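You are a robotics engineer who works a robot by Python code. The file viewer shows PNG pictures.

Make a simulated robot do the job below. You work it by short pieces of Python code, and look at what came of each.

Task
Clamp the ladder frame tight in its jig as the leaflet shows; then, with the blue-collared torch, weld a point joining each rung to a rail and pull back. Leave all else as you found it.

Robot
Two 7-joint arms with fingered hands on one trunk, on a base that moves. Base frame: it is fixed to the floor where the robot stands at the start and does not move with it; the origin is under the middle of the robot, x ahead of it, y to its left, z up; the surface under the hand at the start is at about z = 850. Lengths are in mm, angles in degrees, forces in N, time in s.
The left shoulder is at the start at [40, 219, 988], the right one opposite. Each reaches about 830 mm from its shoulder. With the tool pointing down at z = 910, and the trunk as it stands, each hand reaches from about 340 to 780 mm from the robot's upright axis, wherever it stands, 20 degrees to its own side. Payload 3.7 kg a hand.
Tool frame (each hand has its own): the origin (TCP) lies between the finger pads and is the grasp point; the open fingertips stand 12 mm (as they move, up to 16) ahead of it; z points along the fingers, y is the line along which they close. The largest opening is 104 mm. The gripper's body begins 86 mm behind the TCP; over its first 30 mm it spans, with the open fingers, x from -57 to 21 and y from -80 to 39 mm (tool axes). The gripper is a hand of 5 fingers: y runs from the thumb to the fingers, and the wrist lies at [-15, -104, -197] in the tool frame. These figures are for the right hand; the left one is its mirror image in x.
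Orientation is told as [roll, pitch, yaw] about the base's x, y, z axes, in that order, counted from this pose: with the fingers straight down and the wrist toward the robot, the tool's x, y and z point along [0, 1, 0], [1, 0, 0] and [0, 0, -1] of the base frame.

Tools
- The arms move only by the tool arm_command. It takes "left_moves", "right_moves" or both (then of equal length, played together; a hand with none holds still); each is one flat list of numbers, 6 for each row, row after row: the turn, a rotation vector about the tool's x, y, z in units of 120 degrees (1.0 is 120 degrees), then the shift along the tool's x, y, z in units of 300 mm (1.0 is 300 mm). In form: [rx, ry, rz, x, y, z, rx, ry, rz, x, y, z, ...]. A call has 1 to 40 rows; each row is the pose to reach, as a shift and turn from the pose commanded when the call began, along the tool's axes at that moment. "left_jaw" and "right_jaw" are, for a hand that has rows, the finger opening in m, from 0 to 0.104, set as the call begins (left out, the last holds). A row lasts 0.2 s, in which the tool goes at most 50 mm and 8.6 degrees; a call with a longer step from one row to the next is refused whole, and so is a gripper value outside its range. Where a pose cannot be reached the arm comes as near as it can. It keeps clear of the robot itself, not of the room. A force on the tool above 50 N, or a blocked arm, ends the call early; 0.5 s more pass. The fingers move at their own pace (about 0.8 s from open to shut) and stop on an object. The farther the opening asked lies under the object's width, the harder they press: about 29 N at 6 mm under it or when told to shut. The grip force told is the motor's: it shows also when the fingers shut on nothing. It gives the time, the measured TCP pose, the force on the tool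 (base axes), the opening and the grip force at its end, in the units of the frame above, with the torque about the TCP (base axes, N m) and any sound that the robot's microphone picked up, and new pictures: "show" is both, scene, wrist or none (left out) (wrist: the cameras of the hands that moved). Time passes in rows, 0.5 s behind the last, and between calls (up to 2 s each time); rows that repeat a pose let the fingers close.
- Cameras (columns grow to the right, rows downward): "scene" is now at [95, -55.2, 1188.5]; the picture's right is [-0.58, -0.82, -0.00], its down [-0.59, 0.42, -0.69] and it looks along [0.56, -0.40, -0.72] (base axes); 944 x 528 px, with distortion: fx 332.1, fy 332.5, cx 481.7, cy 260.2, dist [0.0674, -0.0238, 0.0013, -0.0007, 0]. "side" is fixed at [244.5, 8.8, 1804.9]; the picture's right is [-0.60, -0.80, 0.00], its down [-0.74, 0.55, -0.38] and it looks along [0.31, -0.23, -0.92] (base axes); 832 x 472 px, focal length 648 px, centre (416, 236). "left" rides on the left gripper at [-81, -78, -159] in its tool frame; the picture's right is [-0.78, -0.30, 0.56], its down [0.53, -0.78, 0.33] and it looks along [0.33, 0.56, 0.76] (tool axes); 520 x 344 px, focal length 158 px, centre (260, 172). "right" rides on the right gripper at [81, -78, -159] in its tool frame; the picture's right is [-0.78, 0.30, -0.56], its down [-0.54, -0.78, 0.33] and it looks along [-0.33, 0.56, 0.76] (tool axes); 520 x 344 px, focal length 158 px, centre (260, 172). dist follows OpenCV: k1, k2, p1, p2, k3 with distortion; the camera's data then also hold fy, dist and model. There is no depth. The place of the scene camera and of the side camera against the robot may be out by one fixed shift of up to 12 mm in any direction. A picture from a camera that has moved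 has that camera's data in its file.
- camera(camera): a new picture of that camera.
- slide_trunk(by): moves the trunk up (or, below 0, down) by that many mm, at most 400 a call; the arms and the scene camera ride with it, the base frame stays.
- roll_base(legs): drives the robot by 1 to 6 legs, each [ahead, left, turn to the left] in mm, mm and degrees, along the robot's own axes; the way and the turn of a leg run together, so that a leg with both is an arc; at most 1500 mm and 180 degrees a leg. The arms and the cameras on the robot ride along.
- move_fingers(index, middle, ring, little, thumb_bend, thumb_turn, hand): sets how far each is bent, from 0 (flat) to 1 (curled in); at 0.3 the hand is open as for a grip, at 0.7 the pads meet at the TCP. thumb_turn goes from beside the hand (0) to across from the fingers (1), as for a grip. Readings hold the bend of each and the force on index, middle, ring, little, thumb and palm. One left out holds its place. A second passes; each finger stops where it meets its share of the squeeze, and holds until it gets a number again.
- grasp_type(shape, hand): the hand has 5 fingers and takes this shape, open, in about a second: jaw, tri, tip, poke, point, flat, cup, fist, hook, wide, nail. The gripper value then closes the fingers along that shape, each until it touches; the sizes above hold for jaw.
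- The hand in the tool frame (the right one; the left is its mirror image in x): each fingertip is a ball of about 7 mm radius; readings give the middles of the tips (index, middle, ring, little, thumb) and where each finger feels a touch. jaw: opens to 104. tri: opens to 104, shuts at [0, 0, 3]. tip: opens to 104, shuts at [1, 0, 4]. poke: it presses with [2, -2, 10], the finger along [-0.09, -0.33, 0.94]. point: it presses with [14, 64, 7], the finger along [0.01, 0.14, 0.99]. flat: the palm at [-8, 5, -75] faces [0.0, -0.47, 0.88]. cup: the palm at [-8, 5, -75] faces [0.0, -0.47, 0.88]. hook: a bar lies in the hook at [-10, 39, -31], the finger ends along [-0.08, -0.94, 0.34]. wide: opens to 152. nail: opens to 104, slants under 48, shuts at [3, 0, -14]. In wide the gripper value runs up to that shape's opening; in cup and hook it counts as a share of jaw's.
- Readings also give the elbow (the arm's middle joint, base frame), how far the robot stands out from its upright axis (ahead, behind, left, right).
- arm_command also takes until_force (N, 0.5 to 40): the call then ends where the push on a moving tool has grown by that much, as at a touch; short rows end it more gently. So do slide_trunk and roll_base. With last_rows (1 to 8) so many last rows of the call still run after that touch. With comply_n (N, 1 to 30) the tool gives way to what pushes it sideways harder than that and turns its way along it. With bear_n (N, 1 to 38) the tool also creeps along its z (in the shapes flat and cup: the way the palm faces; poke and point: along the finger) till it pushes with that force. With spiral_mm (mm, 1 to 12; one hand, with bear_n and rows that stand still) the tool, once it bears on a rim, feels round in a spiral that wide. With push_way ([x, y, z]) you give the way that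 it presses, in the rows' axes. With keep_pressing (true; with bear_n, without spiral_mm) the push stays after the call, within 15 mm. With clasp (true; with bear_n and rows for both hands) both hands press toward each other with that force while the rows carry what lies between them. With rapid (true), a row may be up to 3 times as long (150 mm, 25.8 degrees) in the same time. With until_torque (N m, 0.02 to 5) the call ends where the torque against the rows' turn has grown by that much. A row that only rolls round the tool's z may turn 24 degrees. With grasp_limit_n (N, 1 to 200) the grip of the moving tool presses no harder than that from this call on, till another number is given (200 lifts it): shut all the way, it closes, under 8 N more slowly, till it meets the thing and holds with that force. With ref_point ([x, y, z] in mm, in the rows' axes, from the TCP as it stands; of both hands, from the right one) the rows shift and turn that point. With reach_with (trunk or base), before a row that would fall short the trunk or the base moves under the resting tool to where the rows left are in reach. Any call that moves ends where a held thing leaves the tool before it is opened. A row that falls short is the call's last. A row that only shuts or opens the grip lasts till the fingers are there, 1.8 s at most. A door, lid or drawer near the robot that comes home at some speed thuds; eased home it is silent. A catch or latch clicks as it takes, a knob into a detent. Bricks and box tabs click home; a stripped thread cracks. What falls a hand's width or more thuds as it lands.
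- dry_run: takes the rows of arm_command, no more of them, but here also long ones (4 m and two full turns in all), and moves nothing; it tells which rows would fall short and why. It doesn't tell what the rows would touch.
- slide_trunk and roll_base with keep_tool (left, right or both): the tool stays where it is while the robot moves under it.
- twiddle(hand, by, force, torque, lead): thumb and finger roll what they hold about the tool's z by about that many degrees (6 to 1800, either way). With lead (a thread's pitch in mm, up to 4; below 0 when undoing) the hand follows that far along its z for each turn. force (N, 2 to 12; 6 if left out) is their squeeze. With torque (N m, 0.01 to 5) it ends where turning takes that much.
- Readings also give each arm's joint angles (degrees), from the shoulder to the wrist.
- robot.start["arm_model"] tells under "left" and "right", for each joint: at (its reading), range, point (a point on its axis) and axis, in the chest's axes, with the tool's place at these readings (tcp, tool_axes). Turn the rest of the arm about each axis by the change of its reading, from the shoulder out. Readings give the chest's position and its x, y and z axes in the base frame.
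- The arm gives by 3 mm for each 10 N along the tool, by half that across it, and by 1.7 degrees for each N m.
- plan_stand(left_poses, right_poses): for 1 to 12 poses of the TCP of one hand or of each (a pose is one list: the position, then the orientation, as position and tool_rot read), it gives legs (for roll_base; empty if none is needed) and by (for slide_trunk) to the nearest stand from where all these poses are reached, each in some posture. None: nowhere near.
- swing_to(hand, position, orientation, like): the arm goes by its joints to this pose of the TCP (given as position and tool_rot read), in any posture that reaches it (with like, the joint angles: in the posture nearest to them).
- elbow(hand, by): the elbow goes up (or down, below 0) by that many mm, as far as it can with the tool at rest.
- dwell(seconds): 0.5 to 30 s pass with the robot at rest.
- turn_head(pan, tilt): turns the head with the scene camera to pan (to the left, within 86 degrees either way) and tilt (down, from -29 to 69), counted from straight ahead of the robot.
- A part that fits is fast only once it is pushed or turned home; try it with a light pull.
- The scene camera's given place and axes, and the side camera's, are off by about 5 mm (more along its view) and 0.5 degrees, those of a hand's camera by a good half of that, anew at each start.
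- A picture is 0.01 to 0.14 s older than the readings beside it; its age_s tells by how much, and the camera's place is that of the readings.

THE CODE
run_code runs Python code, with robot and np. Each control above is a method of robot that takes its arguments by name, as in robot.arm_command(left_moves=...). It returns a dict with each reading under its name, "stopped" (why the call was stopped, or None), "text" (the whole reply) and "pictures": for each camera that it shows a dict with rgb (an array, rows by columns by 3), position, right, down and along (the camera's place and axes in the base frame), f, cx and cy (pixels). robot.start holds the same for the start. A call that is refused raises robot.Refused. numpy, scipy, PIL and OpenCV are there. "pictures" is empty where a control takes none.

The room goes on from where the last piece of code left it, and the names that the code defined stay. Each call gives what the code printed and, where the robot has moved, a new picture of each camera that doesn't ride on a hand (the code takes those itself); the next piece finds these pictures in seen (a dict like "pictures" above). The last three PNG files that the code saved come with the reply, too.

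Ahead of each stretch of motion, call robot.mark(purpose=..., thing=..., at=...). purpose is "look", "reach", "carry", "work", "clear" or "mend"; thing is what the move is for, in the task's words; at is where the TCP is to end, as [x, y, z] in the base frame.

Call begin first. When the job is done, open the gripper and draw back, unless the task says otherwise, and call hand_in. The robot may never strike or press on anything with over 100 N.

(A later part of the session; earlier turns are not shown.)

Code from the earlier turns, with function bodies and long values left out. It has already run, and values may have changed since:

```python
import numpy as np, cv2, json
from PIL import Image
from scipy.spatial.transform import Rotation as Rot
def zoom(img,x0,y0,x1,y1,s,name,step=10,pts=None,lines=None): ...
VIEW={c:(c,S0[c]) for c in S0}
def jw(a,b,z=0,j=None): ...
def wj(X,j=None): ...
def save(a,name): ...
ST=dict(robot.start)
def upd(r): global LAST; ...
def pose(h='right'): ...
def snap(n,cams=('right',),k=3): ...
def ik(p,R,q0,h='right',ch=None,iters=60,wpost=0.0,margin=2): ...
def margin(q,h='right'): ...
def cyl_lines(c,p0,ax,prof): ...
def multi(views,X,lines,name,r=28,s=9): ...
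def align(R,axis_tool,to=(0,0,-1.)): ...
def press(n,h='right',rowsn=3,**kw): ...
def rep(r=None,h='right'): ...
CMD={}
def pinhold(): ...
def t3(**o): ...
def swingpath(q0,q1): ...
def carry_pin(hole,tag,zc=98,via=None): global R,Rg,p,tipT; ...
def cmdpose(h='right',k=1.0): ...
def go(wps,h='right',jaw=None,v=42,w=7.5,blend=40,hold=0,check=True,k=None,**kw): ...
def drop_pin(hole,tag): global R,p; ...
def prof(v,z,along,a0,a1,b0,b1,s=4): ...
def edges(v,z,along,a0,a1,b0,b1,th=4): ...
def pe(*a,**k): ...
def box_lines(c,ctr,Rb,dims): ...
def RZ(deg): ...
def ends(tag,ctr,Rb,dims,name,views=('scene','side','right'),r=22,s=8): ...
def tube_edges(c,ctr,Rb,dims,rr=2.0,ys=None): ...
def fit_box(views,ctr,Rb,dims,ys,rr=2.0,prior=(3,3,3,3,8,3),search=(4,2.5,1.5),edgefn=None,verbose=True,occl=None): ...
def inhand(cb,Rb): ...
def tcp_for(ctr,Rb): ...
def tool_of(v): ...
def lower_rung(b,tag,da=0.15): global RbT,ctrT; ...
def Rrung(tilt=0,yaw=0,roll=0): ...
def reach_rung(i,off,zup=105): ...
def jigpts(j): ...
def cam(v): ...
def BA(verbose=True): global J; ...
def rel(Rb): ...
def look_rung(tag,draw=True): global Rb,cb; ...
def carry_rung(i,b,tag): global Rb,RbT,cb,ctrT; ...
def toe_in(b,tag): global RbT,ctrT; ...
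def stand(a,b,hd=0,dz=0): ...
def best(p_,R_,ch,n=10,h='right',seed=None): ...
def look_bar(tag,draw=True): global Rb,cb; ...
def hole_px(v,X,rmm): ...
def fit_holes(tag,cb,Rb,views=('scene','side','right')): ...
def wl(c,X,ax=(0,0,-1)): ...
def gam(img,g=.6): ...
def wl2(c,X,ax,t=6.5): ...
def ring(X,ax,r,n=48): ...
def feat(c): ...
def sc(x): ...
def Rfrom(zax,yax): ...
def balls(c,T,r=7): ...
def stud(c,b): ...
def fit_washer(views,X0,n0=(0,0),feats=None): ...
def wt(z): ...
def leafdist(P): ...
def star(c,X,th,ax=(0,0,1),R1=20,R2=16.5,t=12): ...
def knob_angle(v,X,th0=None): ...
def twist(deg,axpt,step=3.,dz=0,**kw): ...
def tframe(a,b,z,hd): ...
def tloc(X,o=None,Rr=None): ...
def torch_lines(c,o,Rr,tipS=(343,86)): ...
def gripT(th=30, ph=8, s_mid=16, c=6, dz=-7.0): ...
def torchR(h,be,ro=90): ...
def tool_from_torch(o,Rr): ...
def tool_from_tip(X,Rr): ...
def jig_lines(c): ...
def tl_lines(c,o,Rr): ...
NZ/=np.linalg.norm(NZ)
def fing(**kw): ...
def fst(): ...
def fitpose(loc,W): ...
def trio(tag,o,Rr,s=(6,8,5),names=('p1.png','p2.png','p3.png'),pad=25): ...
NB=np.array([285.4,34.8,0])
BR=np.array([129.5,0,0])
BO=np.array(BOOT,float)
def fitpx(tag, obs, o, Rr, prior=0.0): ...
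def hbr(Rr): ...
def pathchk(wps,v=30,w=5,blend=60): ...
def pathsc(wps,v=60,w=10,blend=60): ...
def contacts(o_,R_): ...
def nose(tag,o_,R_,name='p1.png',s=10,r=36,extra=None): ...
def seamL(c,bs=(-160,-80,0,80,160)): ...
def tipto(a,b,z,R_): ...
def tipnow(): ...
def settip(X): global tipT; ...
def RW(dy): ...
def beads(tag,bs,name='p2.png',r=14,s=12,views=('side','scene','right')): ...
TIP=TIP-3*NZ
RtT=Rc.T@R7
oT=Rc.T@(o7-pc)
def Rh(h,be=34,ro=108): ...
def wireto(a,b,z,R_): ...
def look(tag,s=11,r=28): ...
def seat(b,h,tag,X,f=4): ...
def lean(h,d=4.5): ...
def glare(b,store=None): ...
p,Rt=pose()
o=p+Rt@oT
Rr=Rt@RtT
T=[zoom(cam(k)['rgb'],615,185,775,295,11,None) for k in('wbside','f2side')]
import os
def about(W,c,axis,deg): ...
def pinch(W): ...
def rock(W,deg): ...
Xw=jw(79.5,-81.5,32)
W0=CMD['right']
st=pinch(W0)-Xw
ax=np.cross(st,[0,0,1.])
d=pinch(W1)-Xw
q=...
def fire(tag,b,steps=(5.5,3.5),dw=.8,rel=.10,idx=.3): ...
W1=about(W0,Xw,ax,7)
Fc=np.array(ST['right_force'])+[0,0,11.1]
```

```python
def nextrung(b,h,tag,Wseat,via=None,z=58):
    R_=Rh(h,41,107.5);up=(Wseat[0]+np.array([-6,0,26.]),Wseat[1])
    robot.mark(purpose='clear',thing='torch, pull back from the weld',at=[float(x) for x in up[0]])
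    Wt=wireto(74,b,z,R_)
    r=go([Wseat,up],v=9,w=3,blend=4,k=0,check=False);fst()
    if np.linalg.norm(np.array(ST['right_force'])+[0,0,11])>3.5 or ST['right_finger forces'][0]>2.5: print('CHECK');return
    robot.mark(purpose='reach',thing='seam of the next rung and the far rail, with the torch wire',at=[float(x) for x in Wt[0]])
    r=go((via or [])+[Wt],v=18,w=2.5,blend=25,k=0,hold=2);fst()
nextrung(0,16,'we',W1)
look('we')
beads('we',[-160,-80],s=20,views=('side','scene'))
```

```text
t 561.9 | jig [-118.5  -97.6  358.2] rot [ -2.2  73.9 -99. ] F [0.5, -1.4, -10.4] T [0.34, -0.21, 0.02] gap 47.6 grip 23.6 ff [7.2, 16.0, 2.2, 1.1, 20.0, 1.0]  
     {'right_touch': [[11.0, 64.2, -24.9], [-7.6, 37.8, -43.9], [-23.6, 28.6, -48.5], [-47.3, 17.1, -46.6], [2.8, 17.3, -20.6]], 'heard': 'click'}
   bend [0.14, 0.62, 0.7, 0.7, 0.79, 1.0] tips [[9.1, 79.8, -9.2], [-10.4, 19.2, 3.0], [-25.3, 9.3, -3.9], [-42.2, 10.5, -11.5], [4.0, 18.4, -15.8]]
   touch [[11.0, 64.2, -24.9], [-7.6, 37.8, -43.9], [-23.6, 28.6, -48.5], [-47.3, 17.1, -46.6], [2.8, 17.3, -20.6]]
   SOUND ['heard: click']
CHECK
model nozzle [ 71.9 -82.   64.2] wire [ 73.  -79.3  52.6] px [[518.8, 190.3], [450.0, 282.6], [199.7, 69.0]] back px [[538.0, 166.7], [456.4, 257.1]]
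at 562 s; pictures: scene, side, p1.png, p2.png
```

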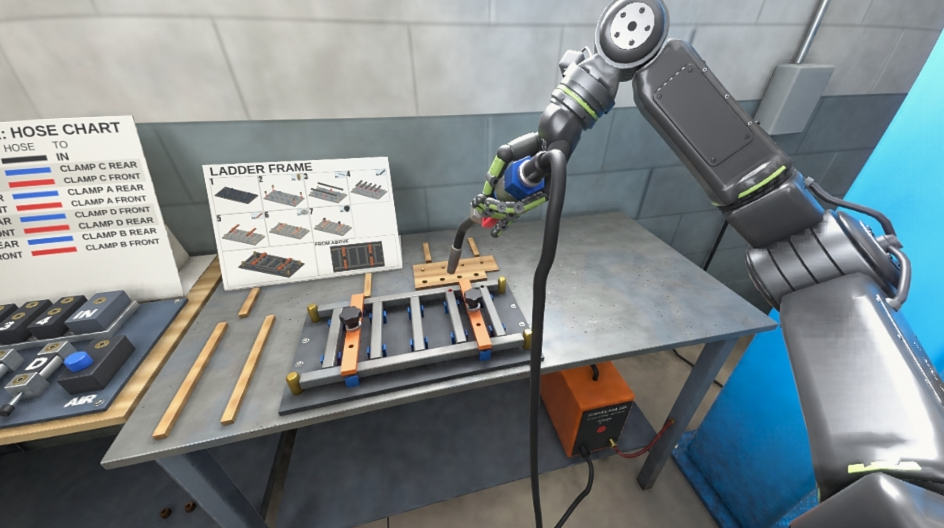

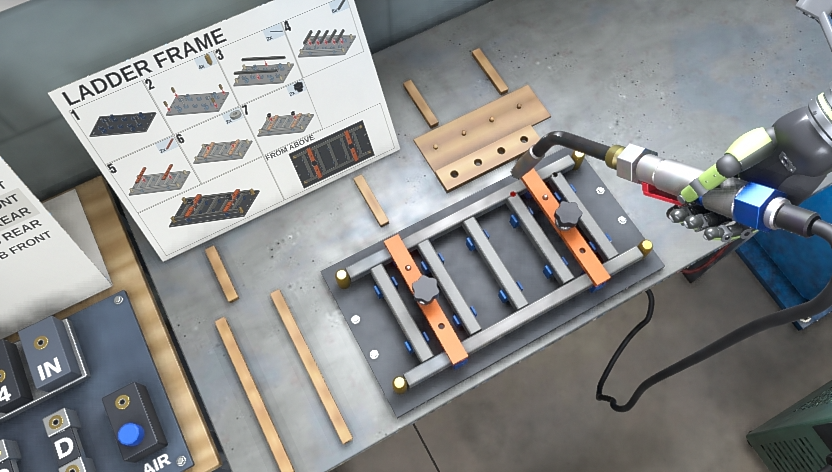

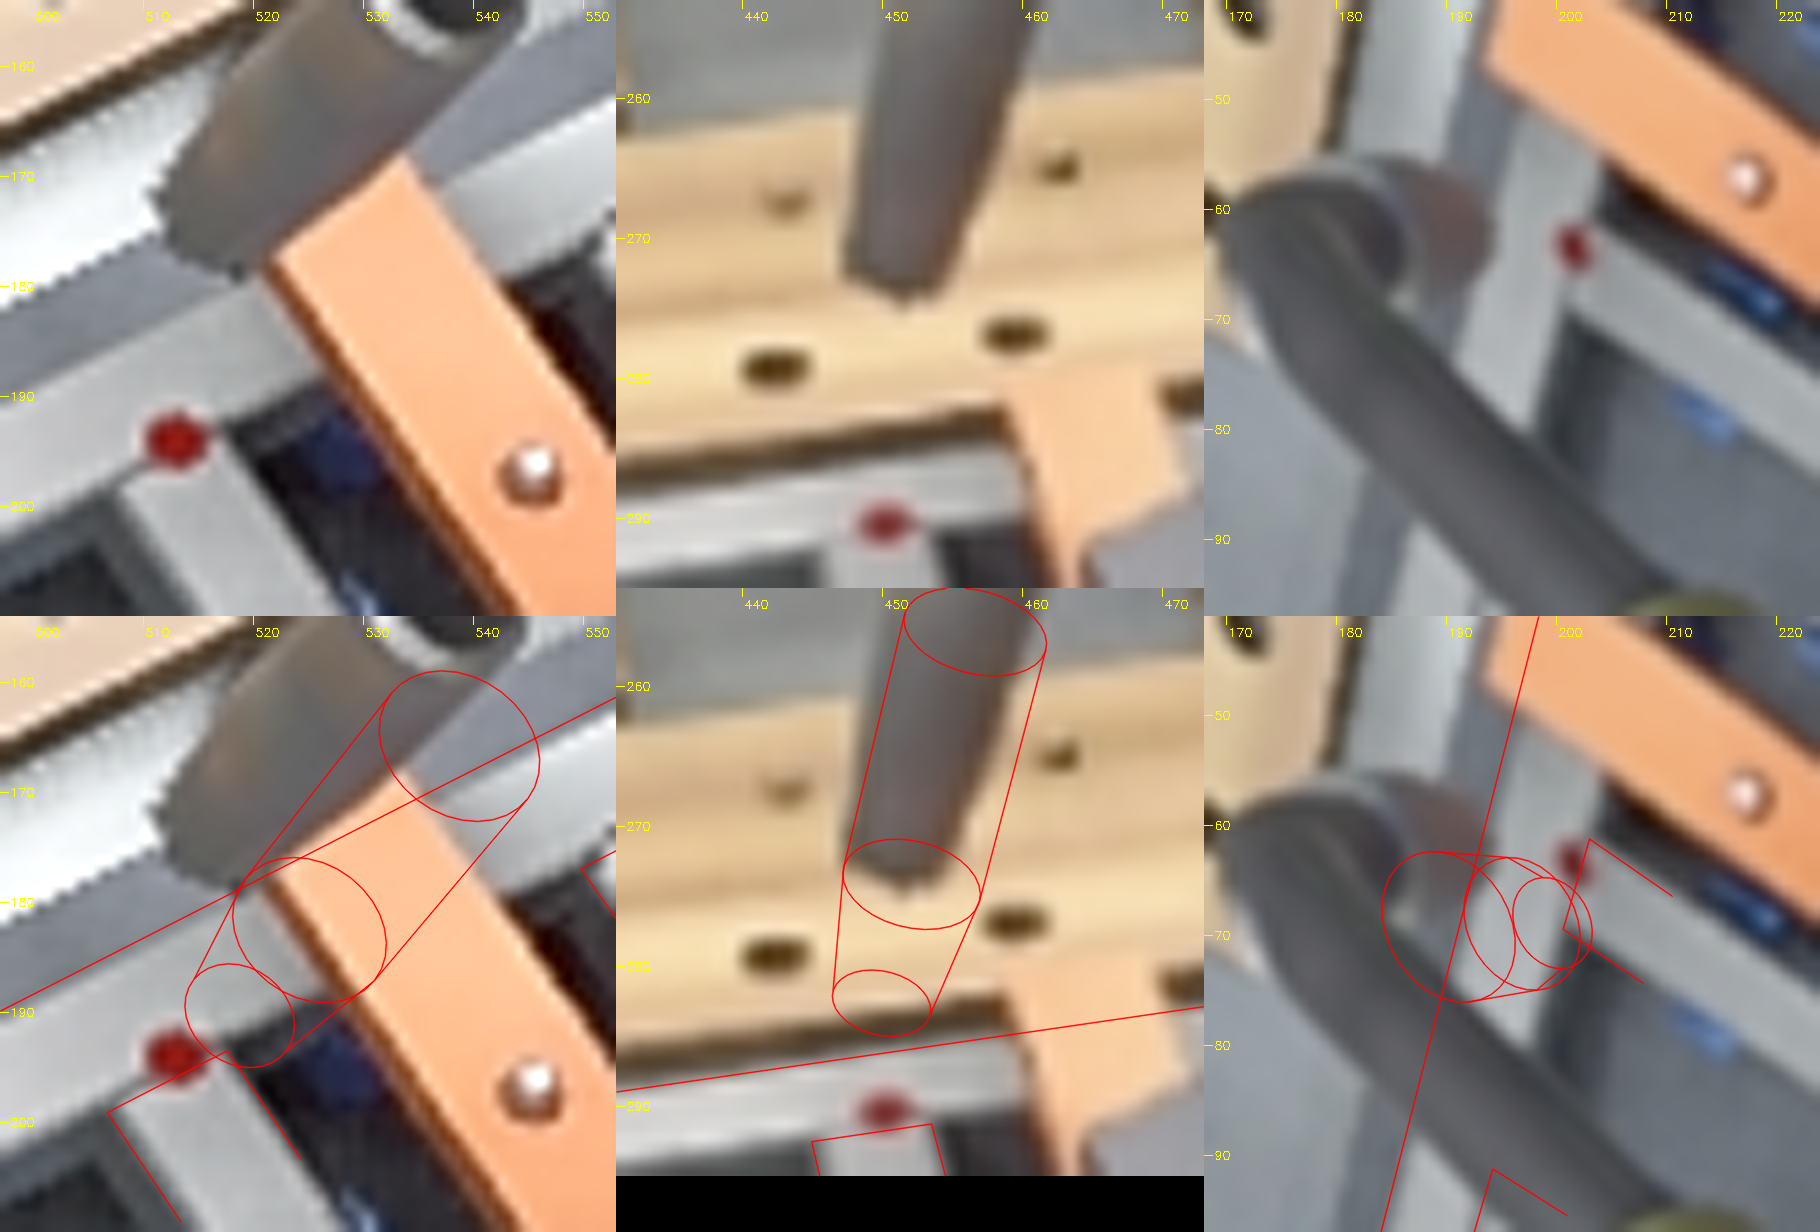

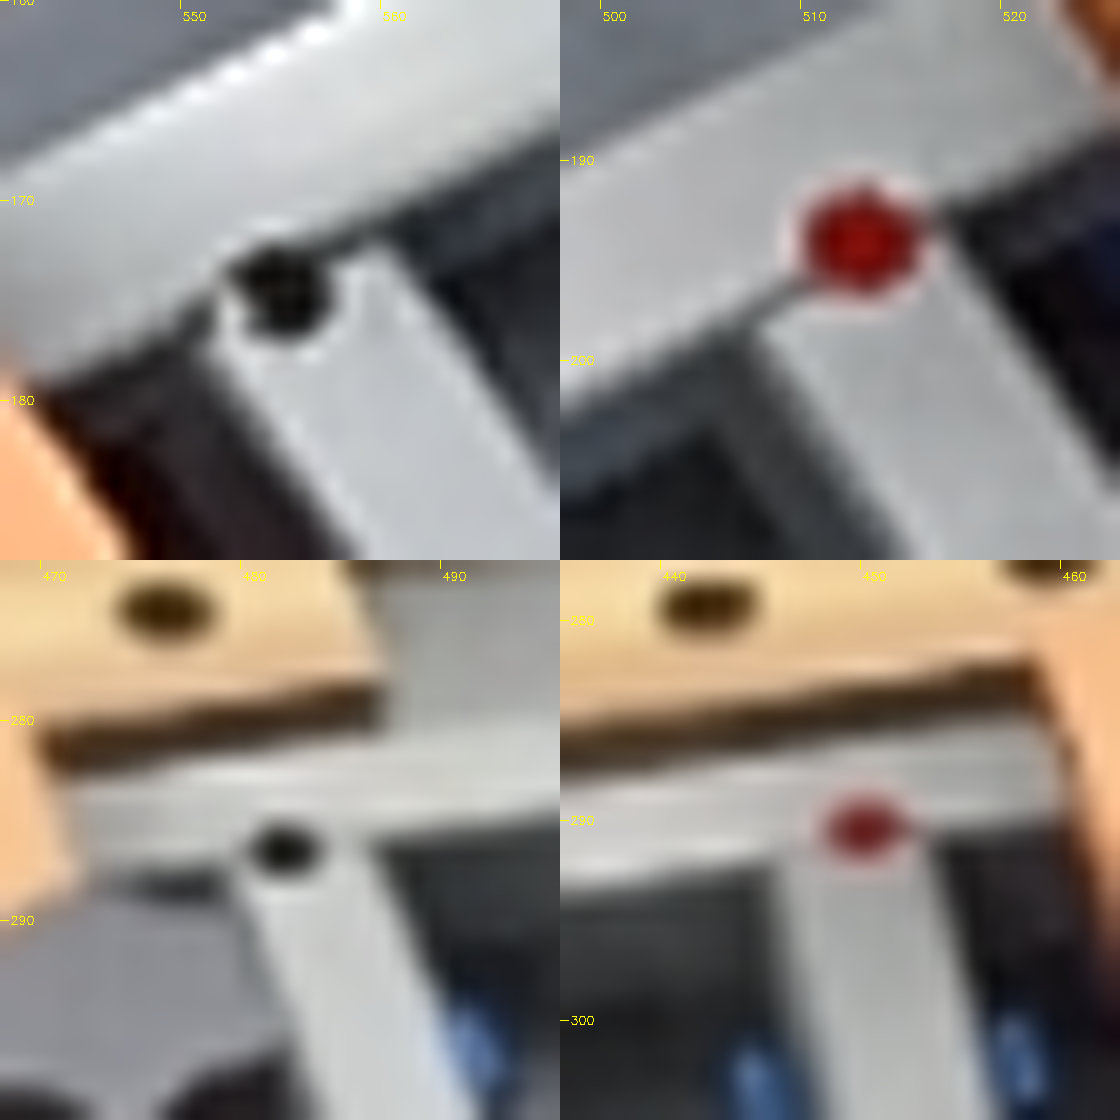

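```python
fing(index=.06)
if ST['right_finger forces'][0]<1.5:
    Wt=wireto(70,0,60,Rh(16,41,107.5))
    robot.mark(purpose='reach',thing='seam of rung 3 and the far rail, with the torch wire',at=[float(x) for x in Wt[0]])
    r=go([Wt],v=18,w=2.5,k=0,hold=2);fst()
look('wf',s=8,r=38)
```

```text
t 563.3 | jig [-118.6  -97.8  358.3] rot [ -2.2  73.9 -99.1] F [-0.4, -0.1, -11.3] T [0.36, -0.16, 0.02] gap 57.3 grip 20.7 ff [0.1, 21.6, 1.3, 0.2, 18.7, 0.1]  
     {'right_mean force': [0.31, -0.18, -10.59], 'right_touch': [None, [-8.2, 38.4, -44.0], [-24.1, 29.3, -48.9], None, [2.6, 16.5, -21.3]]}
   bend [0.06, 0.61, 0.71, 0.69, 0.79, 1.0] tips [[11.2, 91.1, -18.5], [-11.4, 19.3, 3.1], [-25.3, 9.3, -3.9], [-42.2, 10.5, -11.5], [3.9, 19.9, -16.0]]
   touch [None, [-8.2, 38.4, -44.0], [-24.1, 29.3, -48.9], None, [2.6, 16.5, -21.3]]
t 565.2 | jig [-119.   -38.2  364.3] rot [ -1.8  74.2 -92.4] F [0.4, -0.8, -11.7] T [0.48, -0.04, 0.02] gap 59.6 grip 12.6 ff [0.0, 13.7, 0.1, 0.0, 12.4, 0.3]  
     {'right_mean force': [0.05, -0.06, -10.99], 'right_touch': [None, [-7.3, 34.5, -52.3], None, None, [7.9, 24.8, -28.4]]}
   bend [0.0, 0.65, 0.71, 0.7, 1.0, 0.8] tips [[10.2, 99.9, -28.7], [-10.9, 15.3, 1.6], [-25.3, 9.3, -3.9], [-43.9, 8.8, -12.8], [6.8, 25.4, -22.4]]
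   touch [None, [-7.3, 34.5, -52.3], None, None, [7.9, 24.8, -28.4]]
model nozzle [69.2 -2.8 71.6] wire [70. -0. 60.] px [[475.1, 212.8], [414.1, 285.8], [200.0, 68.4]] back px [[491.3, 189.0], [418.9, 259.0]]
at 565 s; pictures: scene, side, p1.png
```

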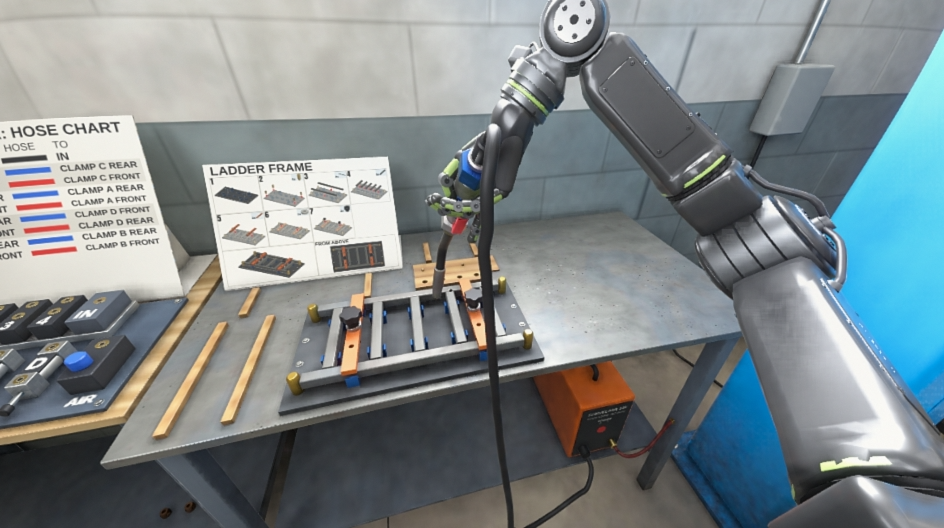

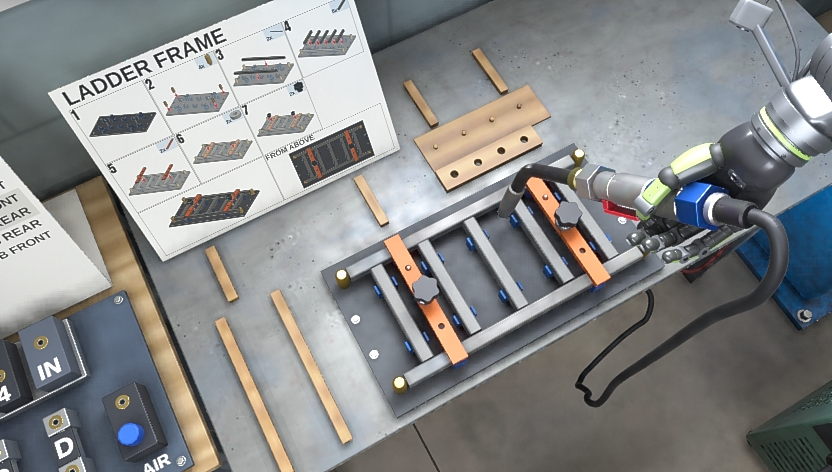

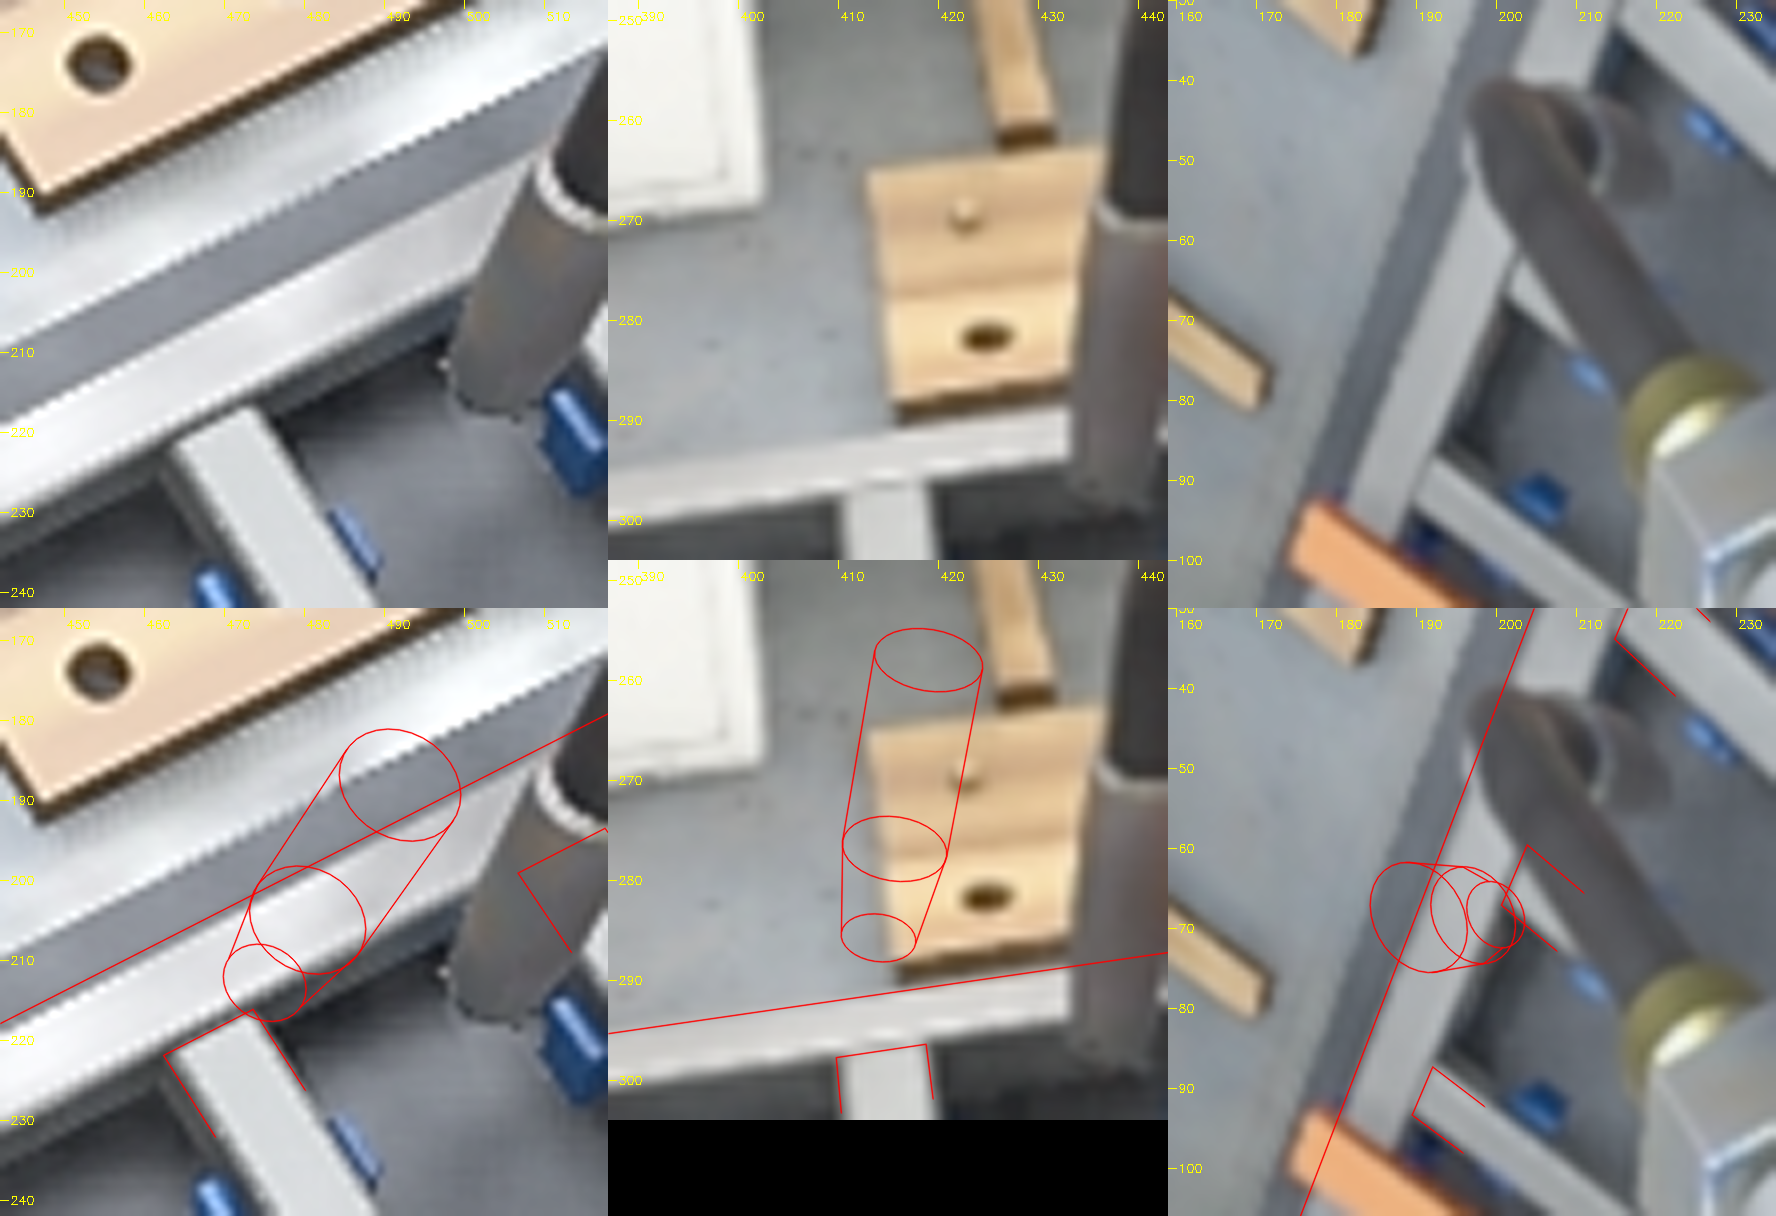

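```python
c=cam('wfside');zoom(c['rgb'],485,100,800,280,6,'p1.png')
c=cam('wfscene');zoom(gam(c['rgb'],.8),410,100,560,310,7,'p2.png')
c=cam('wfright');zoom(gam(c['rgb'],.8),180,20,380,280,5,'p3.png')
print(LAST['text'])
```

```text
time: 565.2
left_position: [104.4, 221.1, 1289.9]
left_tool_rot: [-0.1, 0.1, 0.0]
left_force: [0.8, -0.6, 0.0]
left_mean force: [-0.26, -0.39, 0.03]
left_ft_torque: [-0.02, -0.01, 0.0]
left_finger_gap: 103.6
left_grip_force: 0.1
left_shape: jaw
left_bend: [0.3, 0.3, 0.3, 0.3, 0.3, 0.97]
left_finger forces: [0.0, 0.0, 0.0, 0.1, 0.0, 0.0]
left_fingertips: [[-6.1, 58.0, 3.0], [11.3, 58.8, 4.0], [27.4, 60.1, 0.5], [43.1, 56.7, -19.5], [0.1, -59.3, 2.4]]
left_joint angles: [154.9, 77.8, -90.1, 103.8, 102.9, -114.8, 28.8]
left_elbow: [-120.3, 347.2, 1242.4]
right_position: [319.7, -311.7, 1227.1]
right_tool_rot: [-1.8, 74.2, -100.6]
right_force: [0.4, -0.8, -11.7]
right_mean force: [0.05, -0.06, -10.99]
right_ft_torque: [0.48, -0.04, 0.02]
right_finger_gap: 59.6
right_grip_force: 12.6
right_shape: fingers
right_bend: [0.0, 0.65, 0.71, 0.7, 1.0, 0.8]
right_finger forces: [0.0, 13.7, 0.1, 0.0, 12.4, 0.3]
right_fingertips: [[10.2, 99.9, -28.7], [-10.9, 15.3, 1.6], [-25.3, 9.3, -3.9], [-43.9, 8.8, -12.8], [6.8, 25.4, -22.4]]
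right_touch: [-, [-7.3, 34.5, -52.3], -, -, [7.9, 24.8, -28.4]]
right_joint angles: [95.2, 41.7, -54.4, 80.2, 111.6, -99.1, 148.2]
right_elbow: [89.4, -596.6, 1197.6]
right joints allow a turn about the tool's z of: [60.0, -300.0]
trunk travel left (down, up): [-402.0, 70.0]
robot x, y, heading: [-197.5, -179.2, -0.2]
stands out: [543.0, 342.0, 588.0, 495.0]
chest position: [-195.0, -178.9, 1163.8]
chest axes: [[1.0, -0.0004, -0.0026], [0.0004, 1.0, -0.0003], [0.0026, 0.0003, 1.0]]
head pan, tilt: [-22.0, 32.9]
at 565 s; pictures: p1.png, p2.png, p3.png
```

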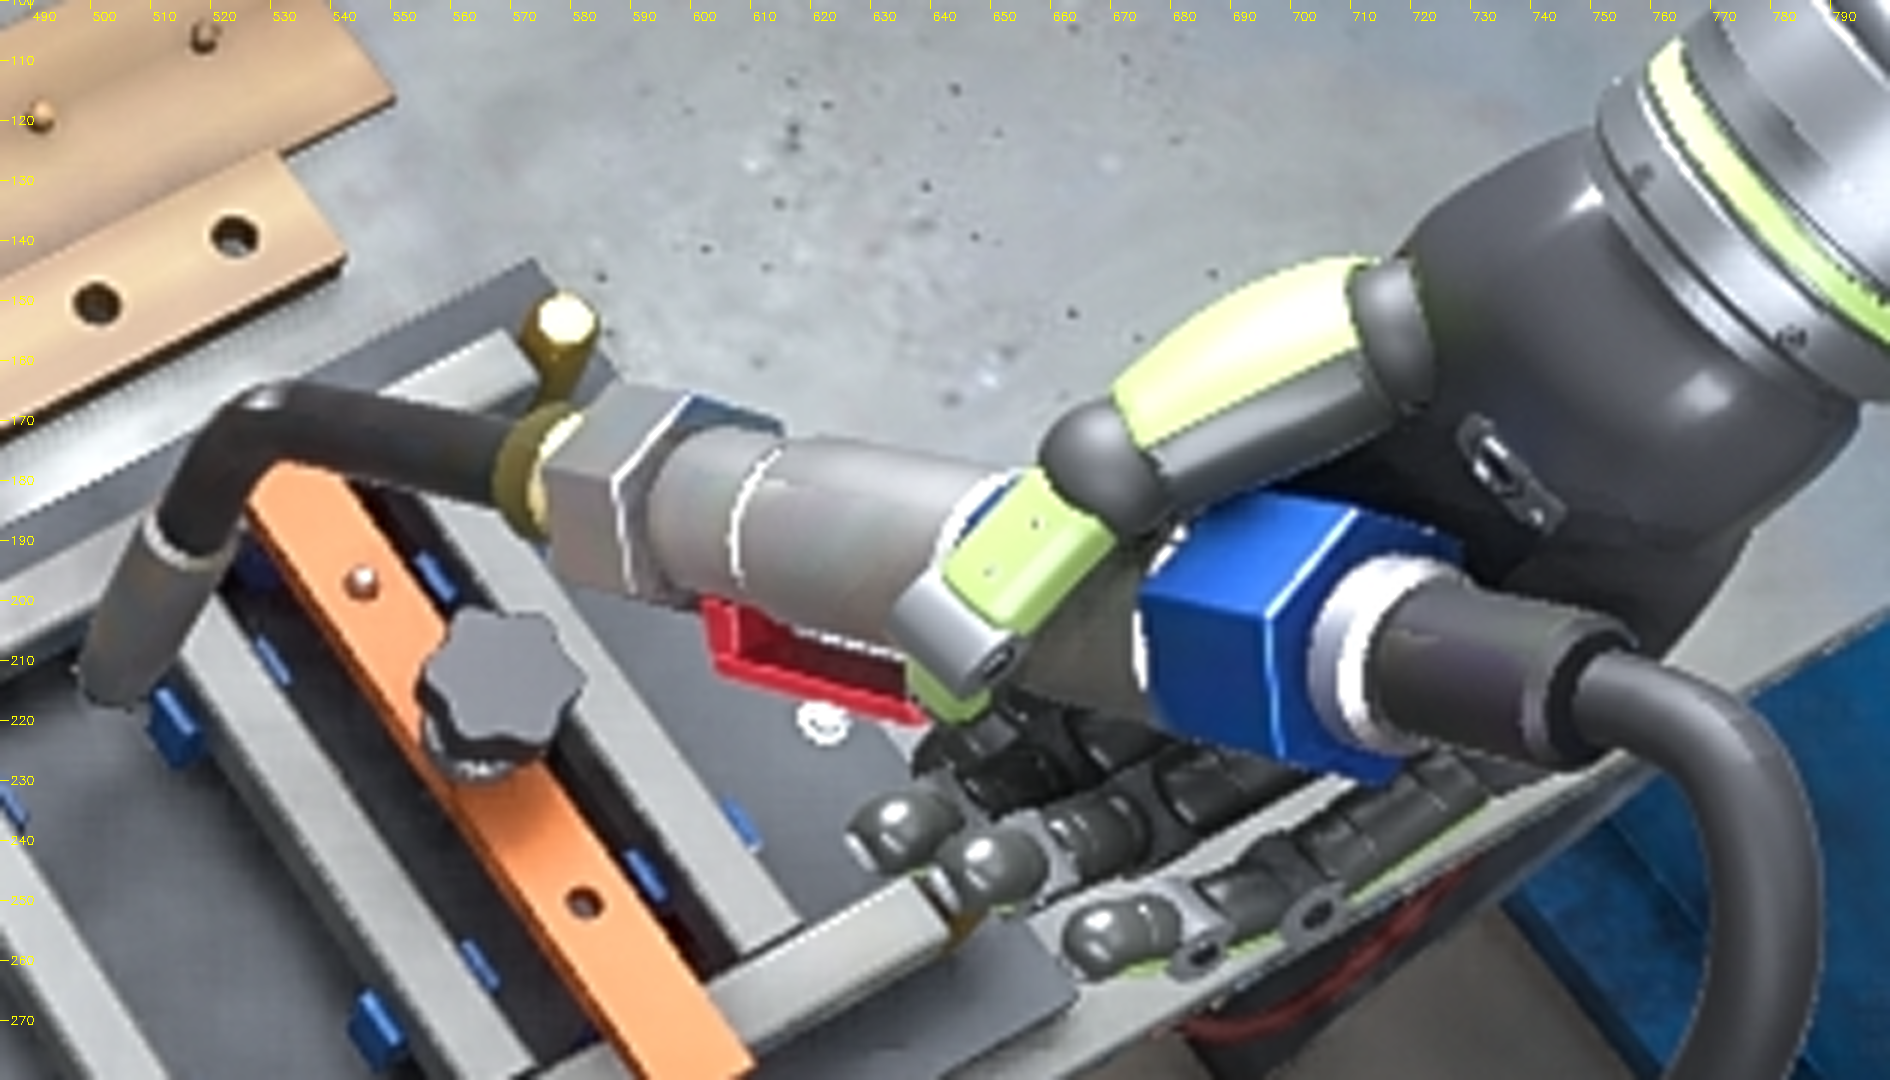

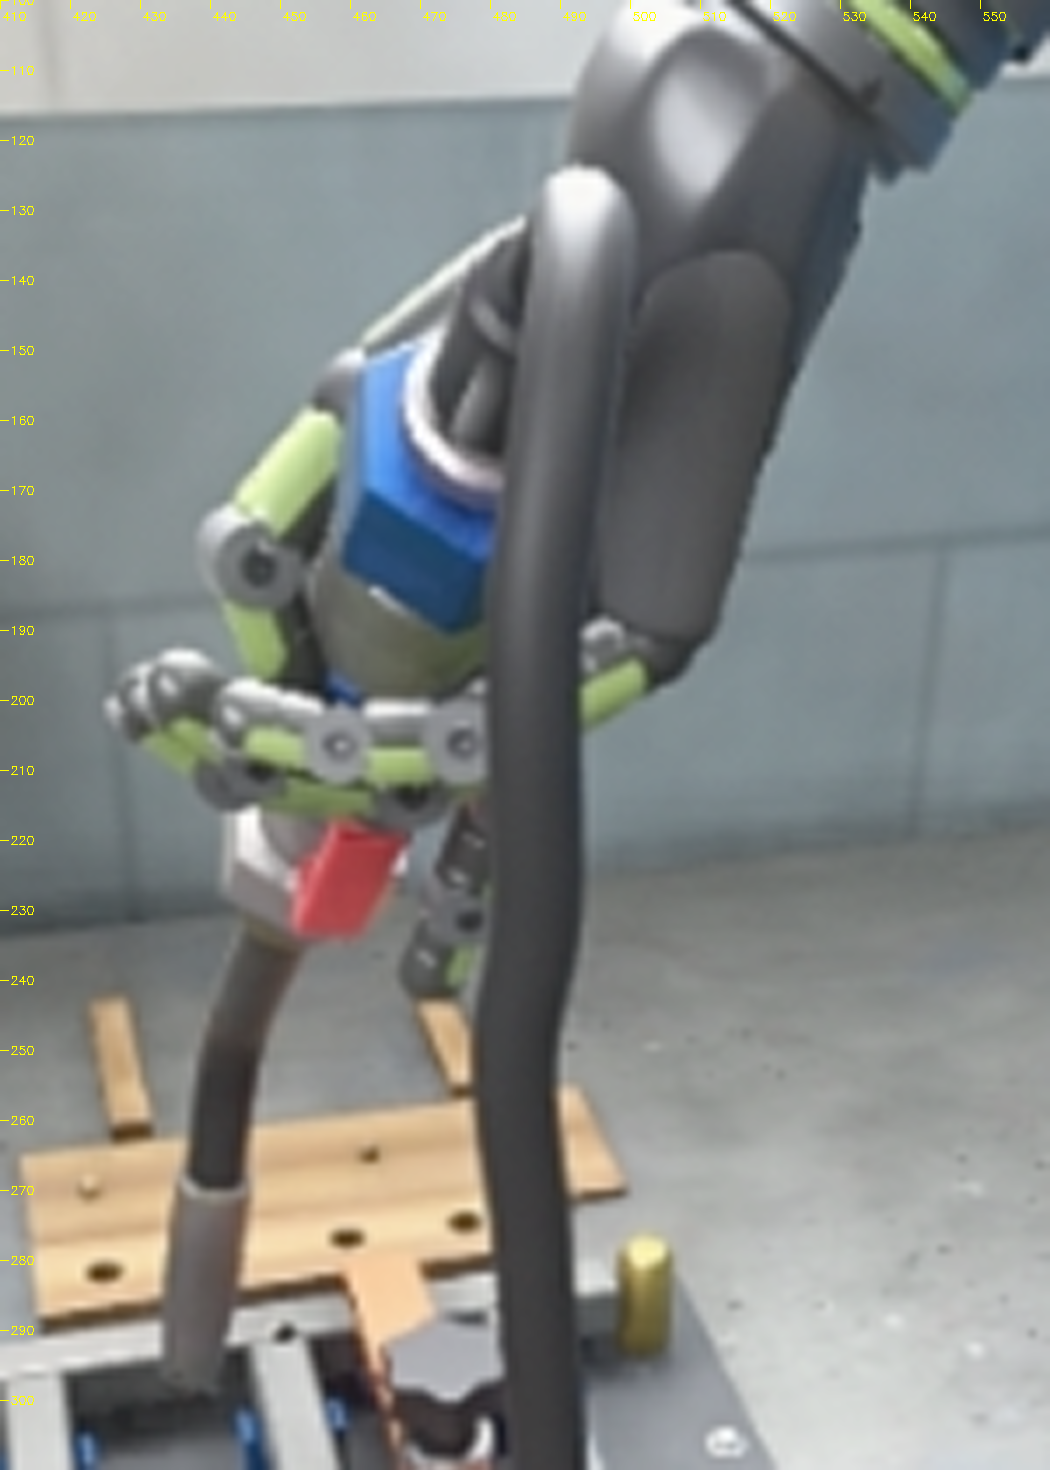

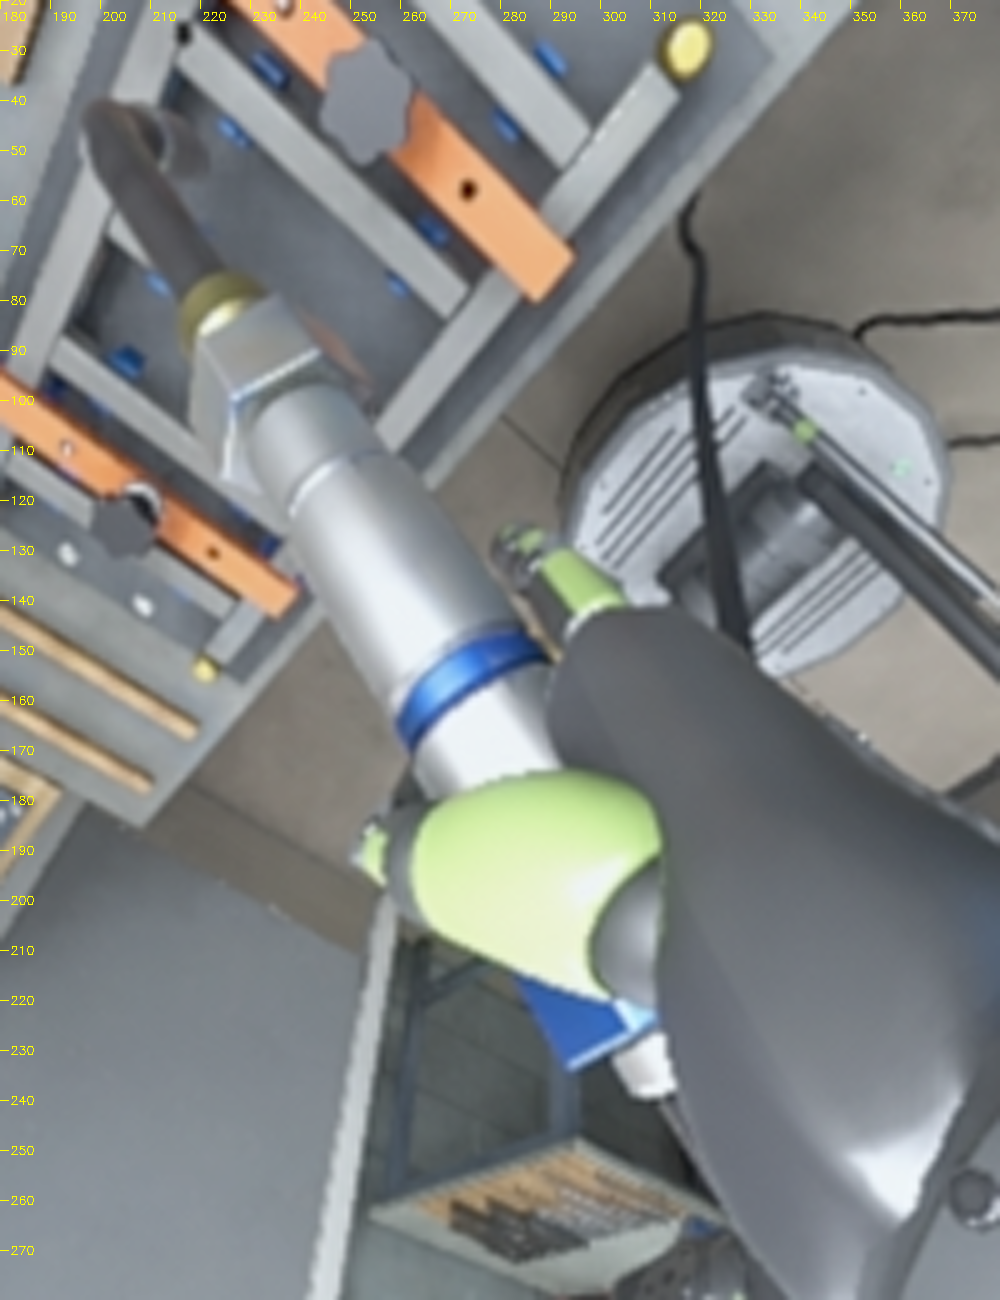

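```python
p,Rt=pose();o=p+Rt@oT;Rr=Rt@RtT
obs=[('side',NB,(516,188),1),('side',BR,(577,178),1),('side',TIP,(504,212.5),1),('side',BO,(749,217),1),
('scene',NB,(440.8,268.6),1),('scene',TIP,(437.5,296.8),1),
('right',BR,(224,85),.6),('right',(0,0,0),(276,162),.5),('right',TIP,(217.5,51),.5)]
of,Rf=fitpx('wf',obs,o,Rr)
print(wj(of),wj(of+Rf@TIP),hbr(Rf),wj(t3(wfside=(504,212.5),wfscene=(437.5,296.8))[0]));print((Rt.T@Rf).round(2),Rt.T@(of-p))
print('wire end',wj(of+Rf@(TIP+12*NZ)),'nozzle dir',Rf@NZ)
ST['right_touch']=[None if not isinstance(t,(list,tuple)) else t for t in ST['right_touch']]
contacts(of,Rf)
for nm,x in(('palm',(-8,5,-75)),('idx.3',(6,59,3)),('idx.14',(8,78.3,-8.6)),('idx.5',(5,32,8)),('hookbar',(-10,39,-31))):
    b=Rf.T@(p+Rt@np.array(x)-of);print(nm,b.round(1),np.hypot(b[1],b[2]).round(1))
trio('wf',of,Rf,s=(5,7,5))
```

```text
res [[-0.6, -0.6], [1.7, 1.4], [-0.2, -0.3], [-0.6, -0.7], [-0.6, 0.2], [0.2, -0.8], [1.0, 1.6], [-0.6, -0.9], [-0.1, -0.6]]
[-103.1   -91.19  346.86] [ 59.64 -50.97  41.26] [  7.8  47.7 102.1] [ 59.31 -50.84  39.79]
[[ 0.67 -0.74  0.01]
 [ 0.68  0.61 -0.41]
 [ 0.3   0.28  0.91]] [ 16.62  31.01 -46.1 ]
wire end [ 59.42 -49.28  29.38] nozzle dir [ 0.    0.14 -0.99]
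index 0.0 touch None ball [ 47.7  51.7 -12.1] r 53.1 ang -13.0
middle 13.7 touch [-15.5  18.1  -7.3] ball [-15.1  24.   49.8] r 55.3 ang 64.0
ring 0.1 touch None ball [-30.4  29.5  47. ] r 55.5 ang 58.0
little 0.0 touch None ball [-45.9  40.5  39. ] r 56.2 ang 44.0
thumb 12.4 touch [-4.8  7.6 18.6] ball [-3.4 10.4 23.9] r 26.0 ang 66.0
palm [-42.7  -5.7 -16.1] 17.0
idx.3 [26.4 38.6 33.5] 51.1
idx.14 [37.4 45.7 15. ] 48.1
idx.5 [ 8.9 24.2 49. ] 54.6
hookbar [-8.  28.8 10.4] 30.6
at 565 s; pictures: p1.png, p2.png, p3.png
```

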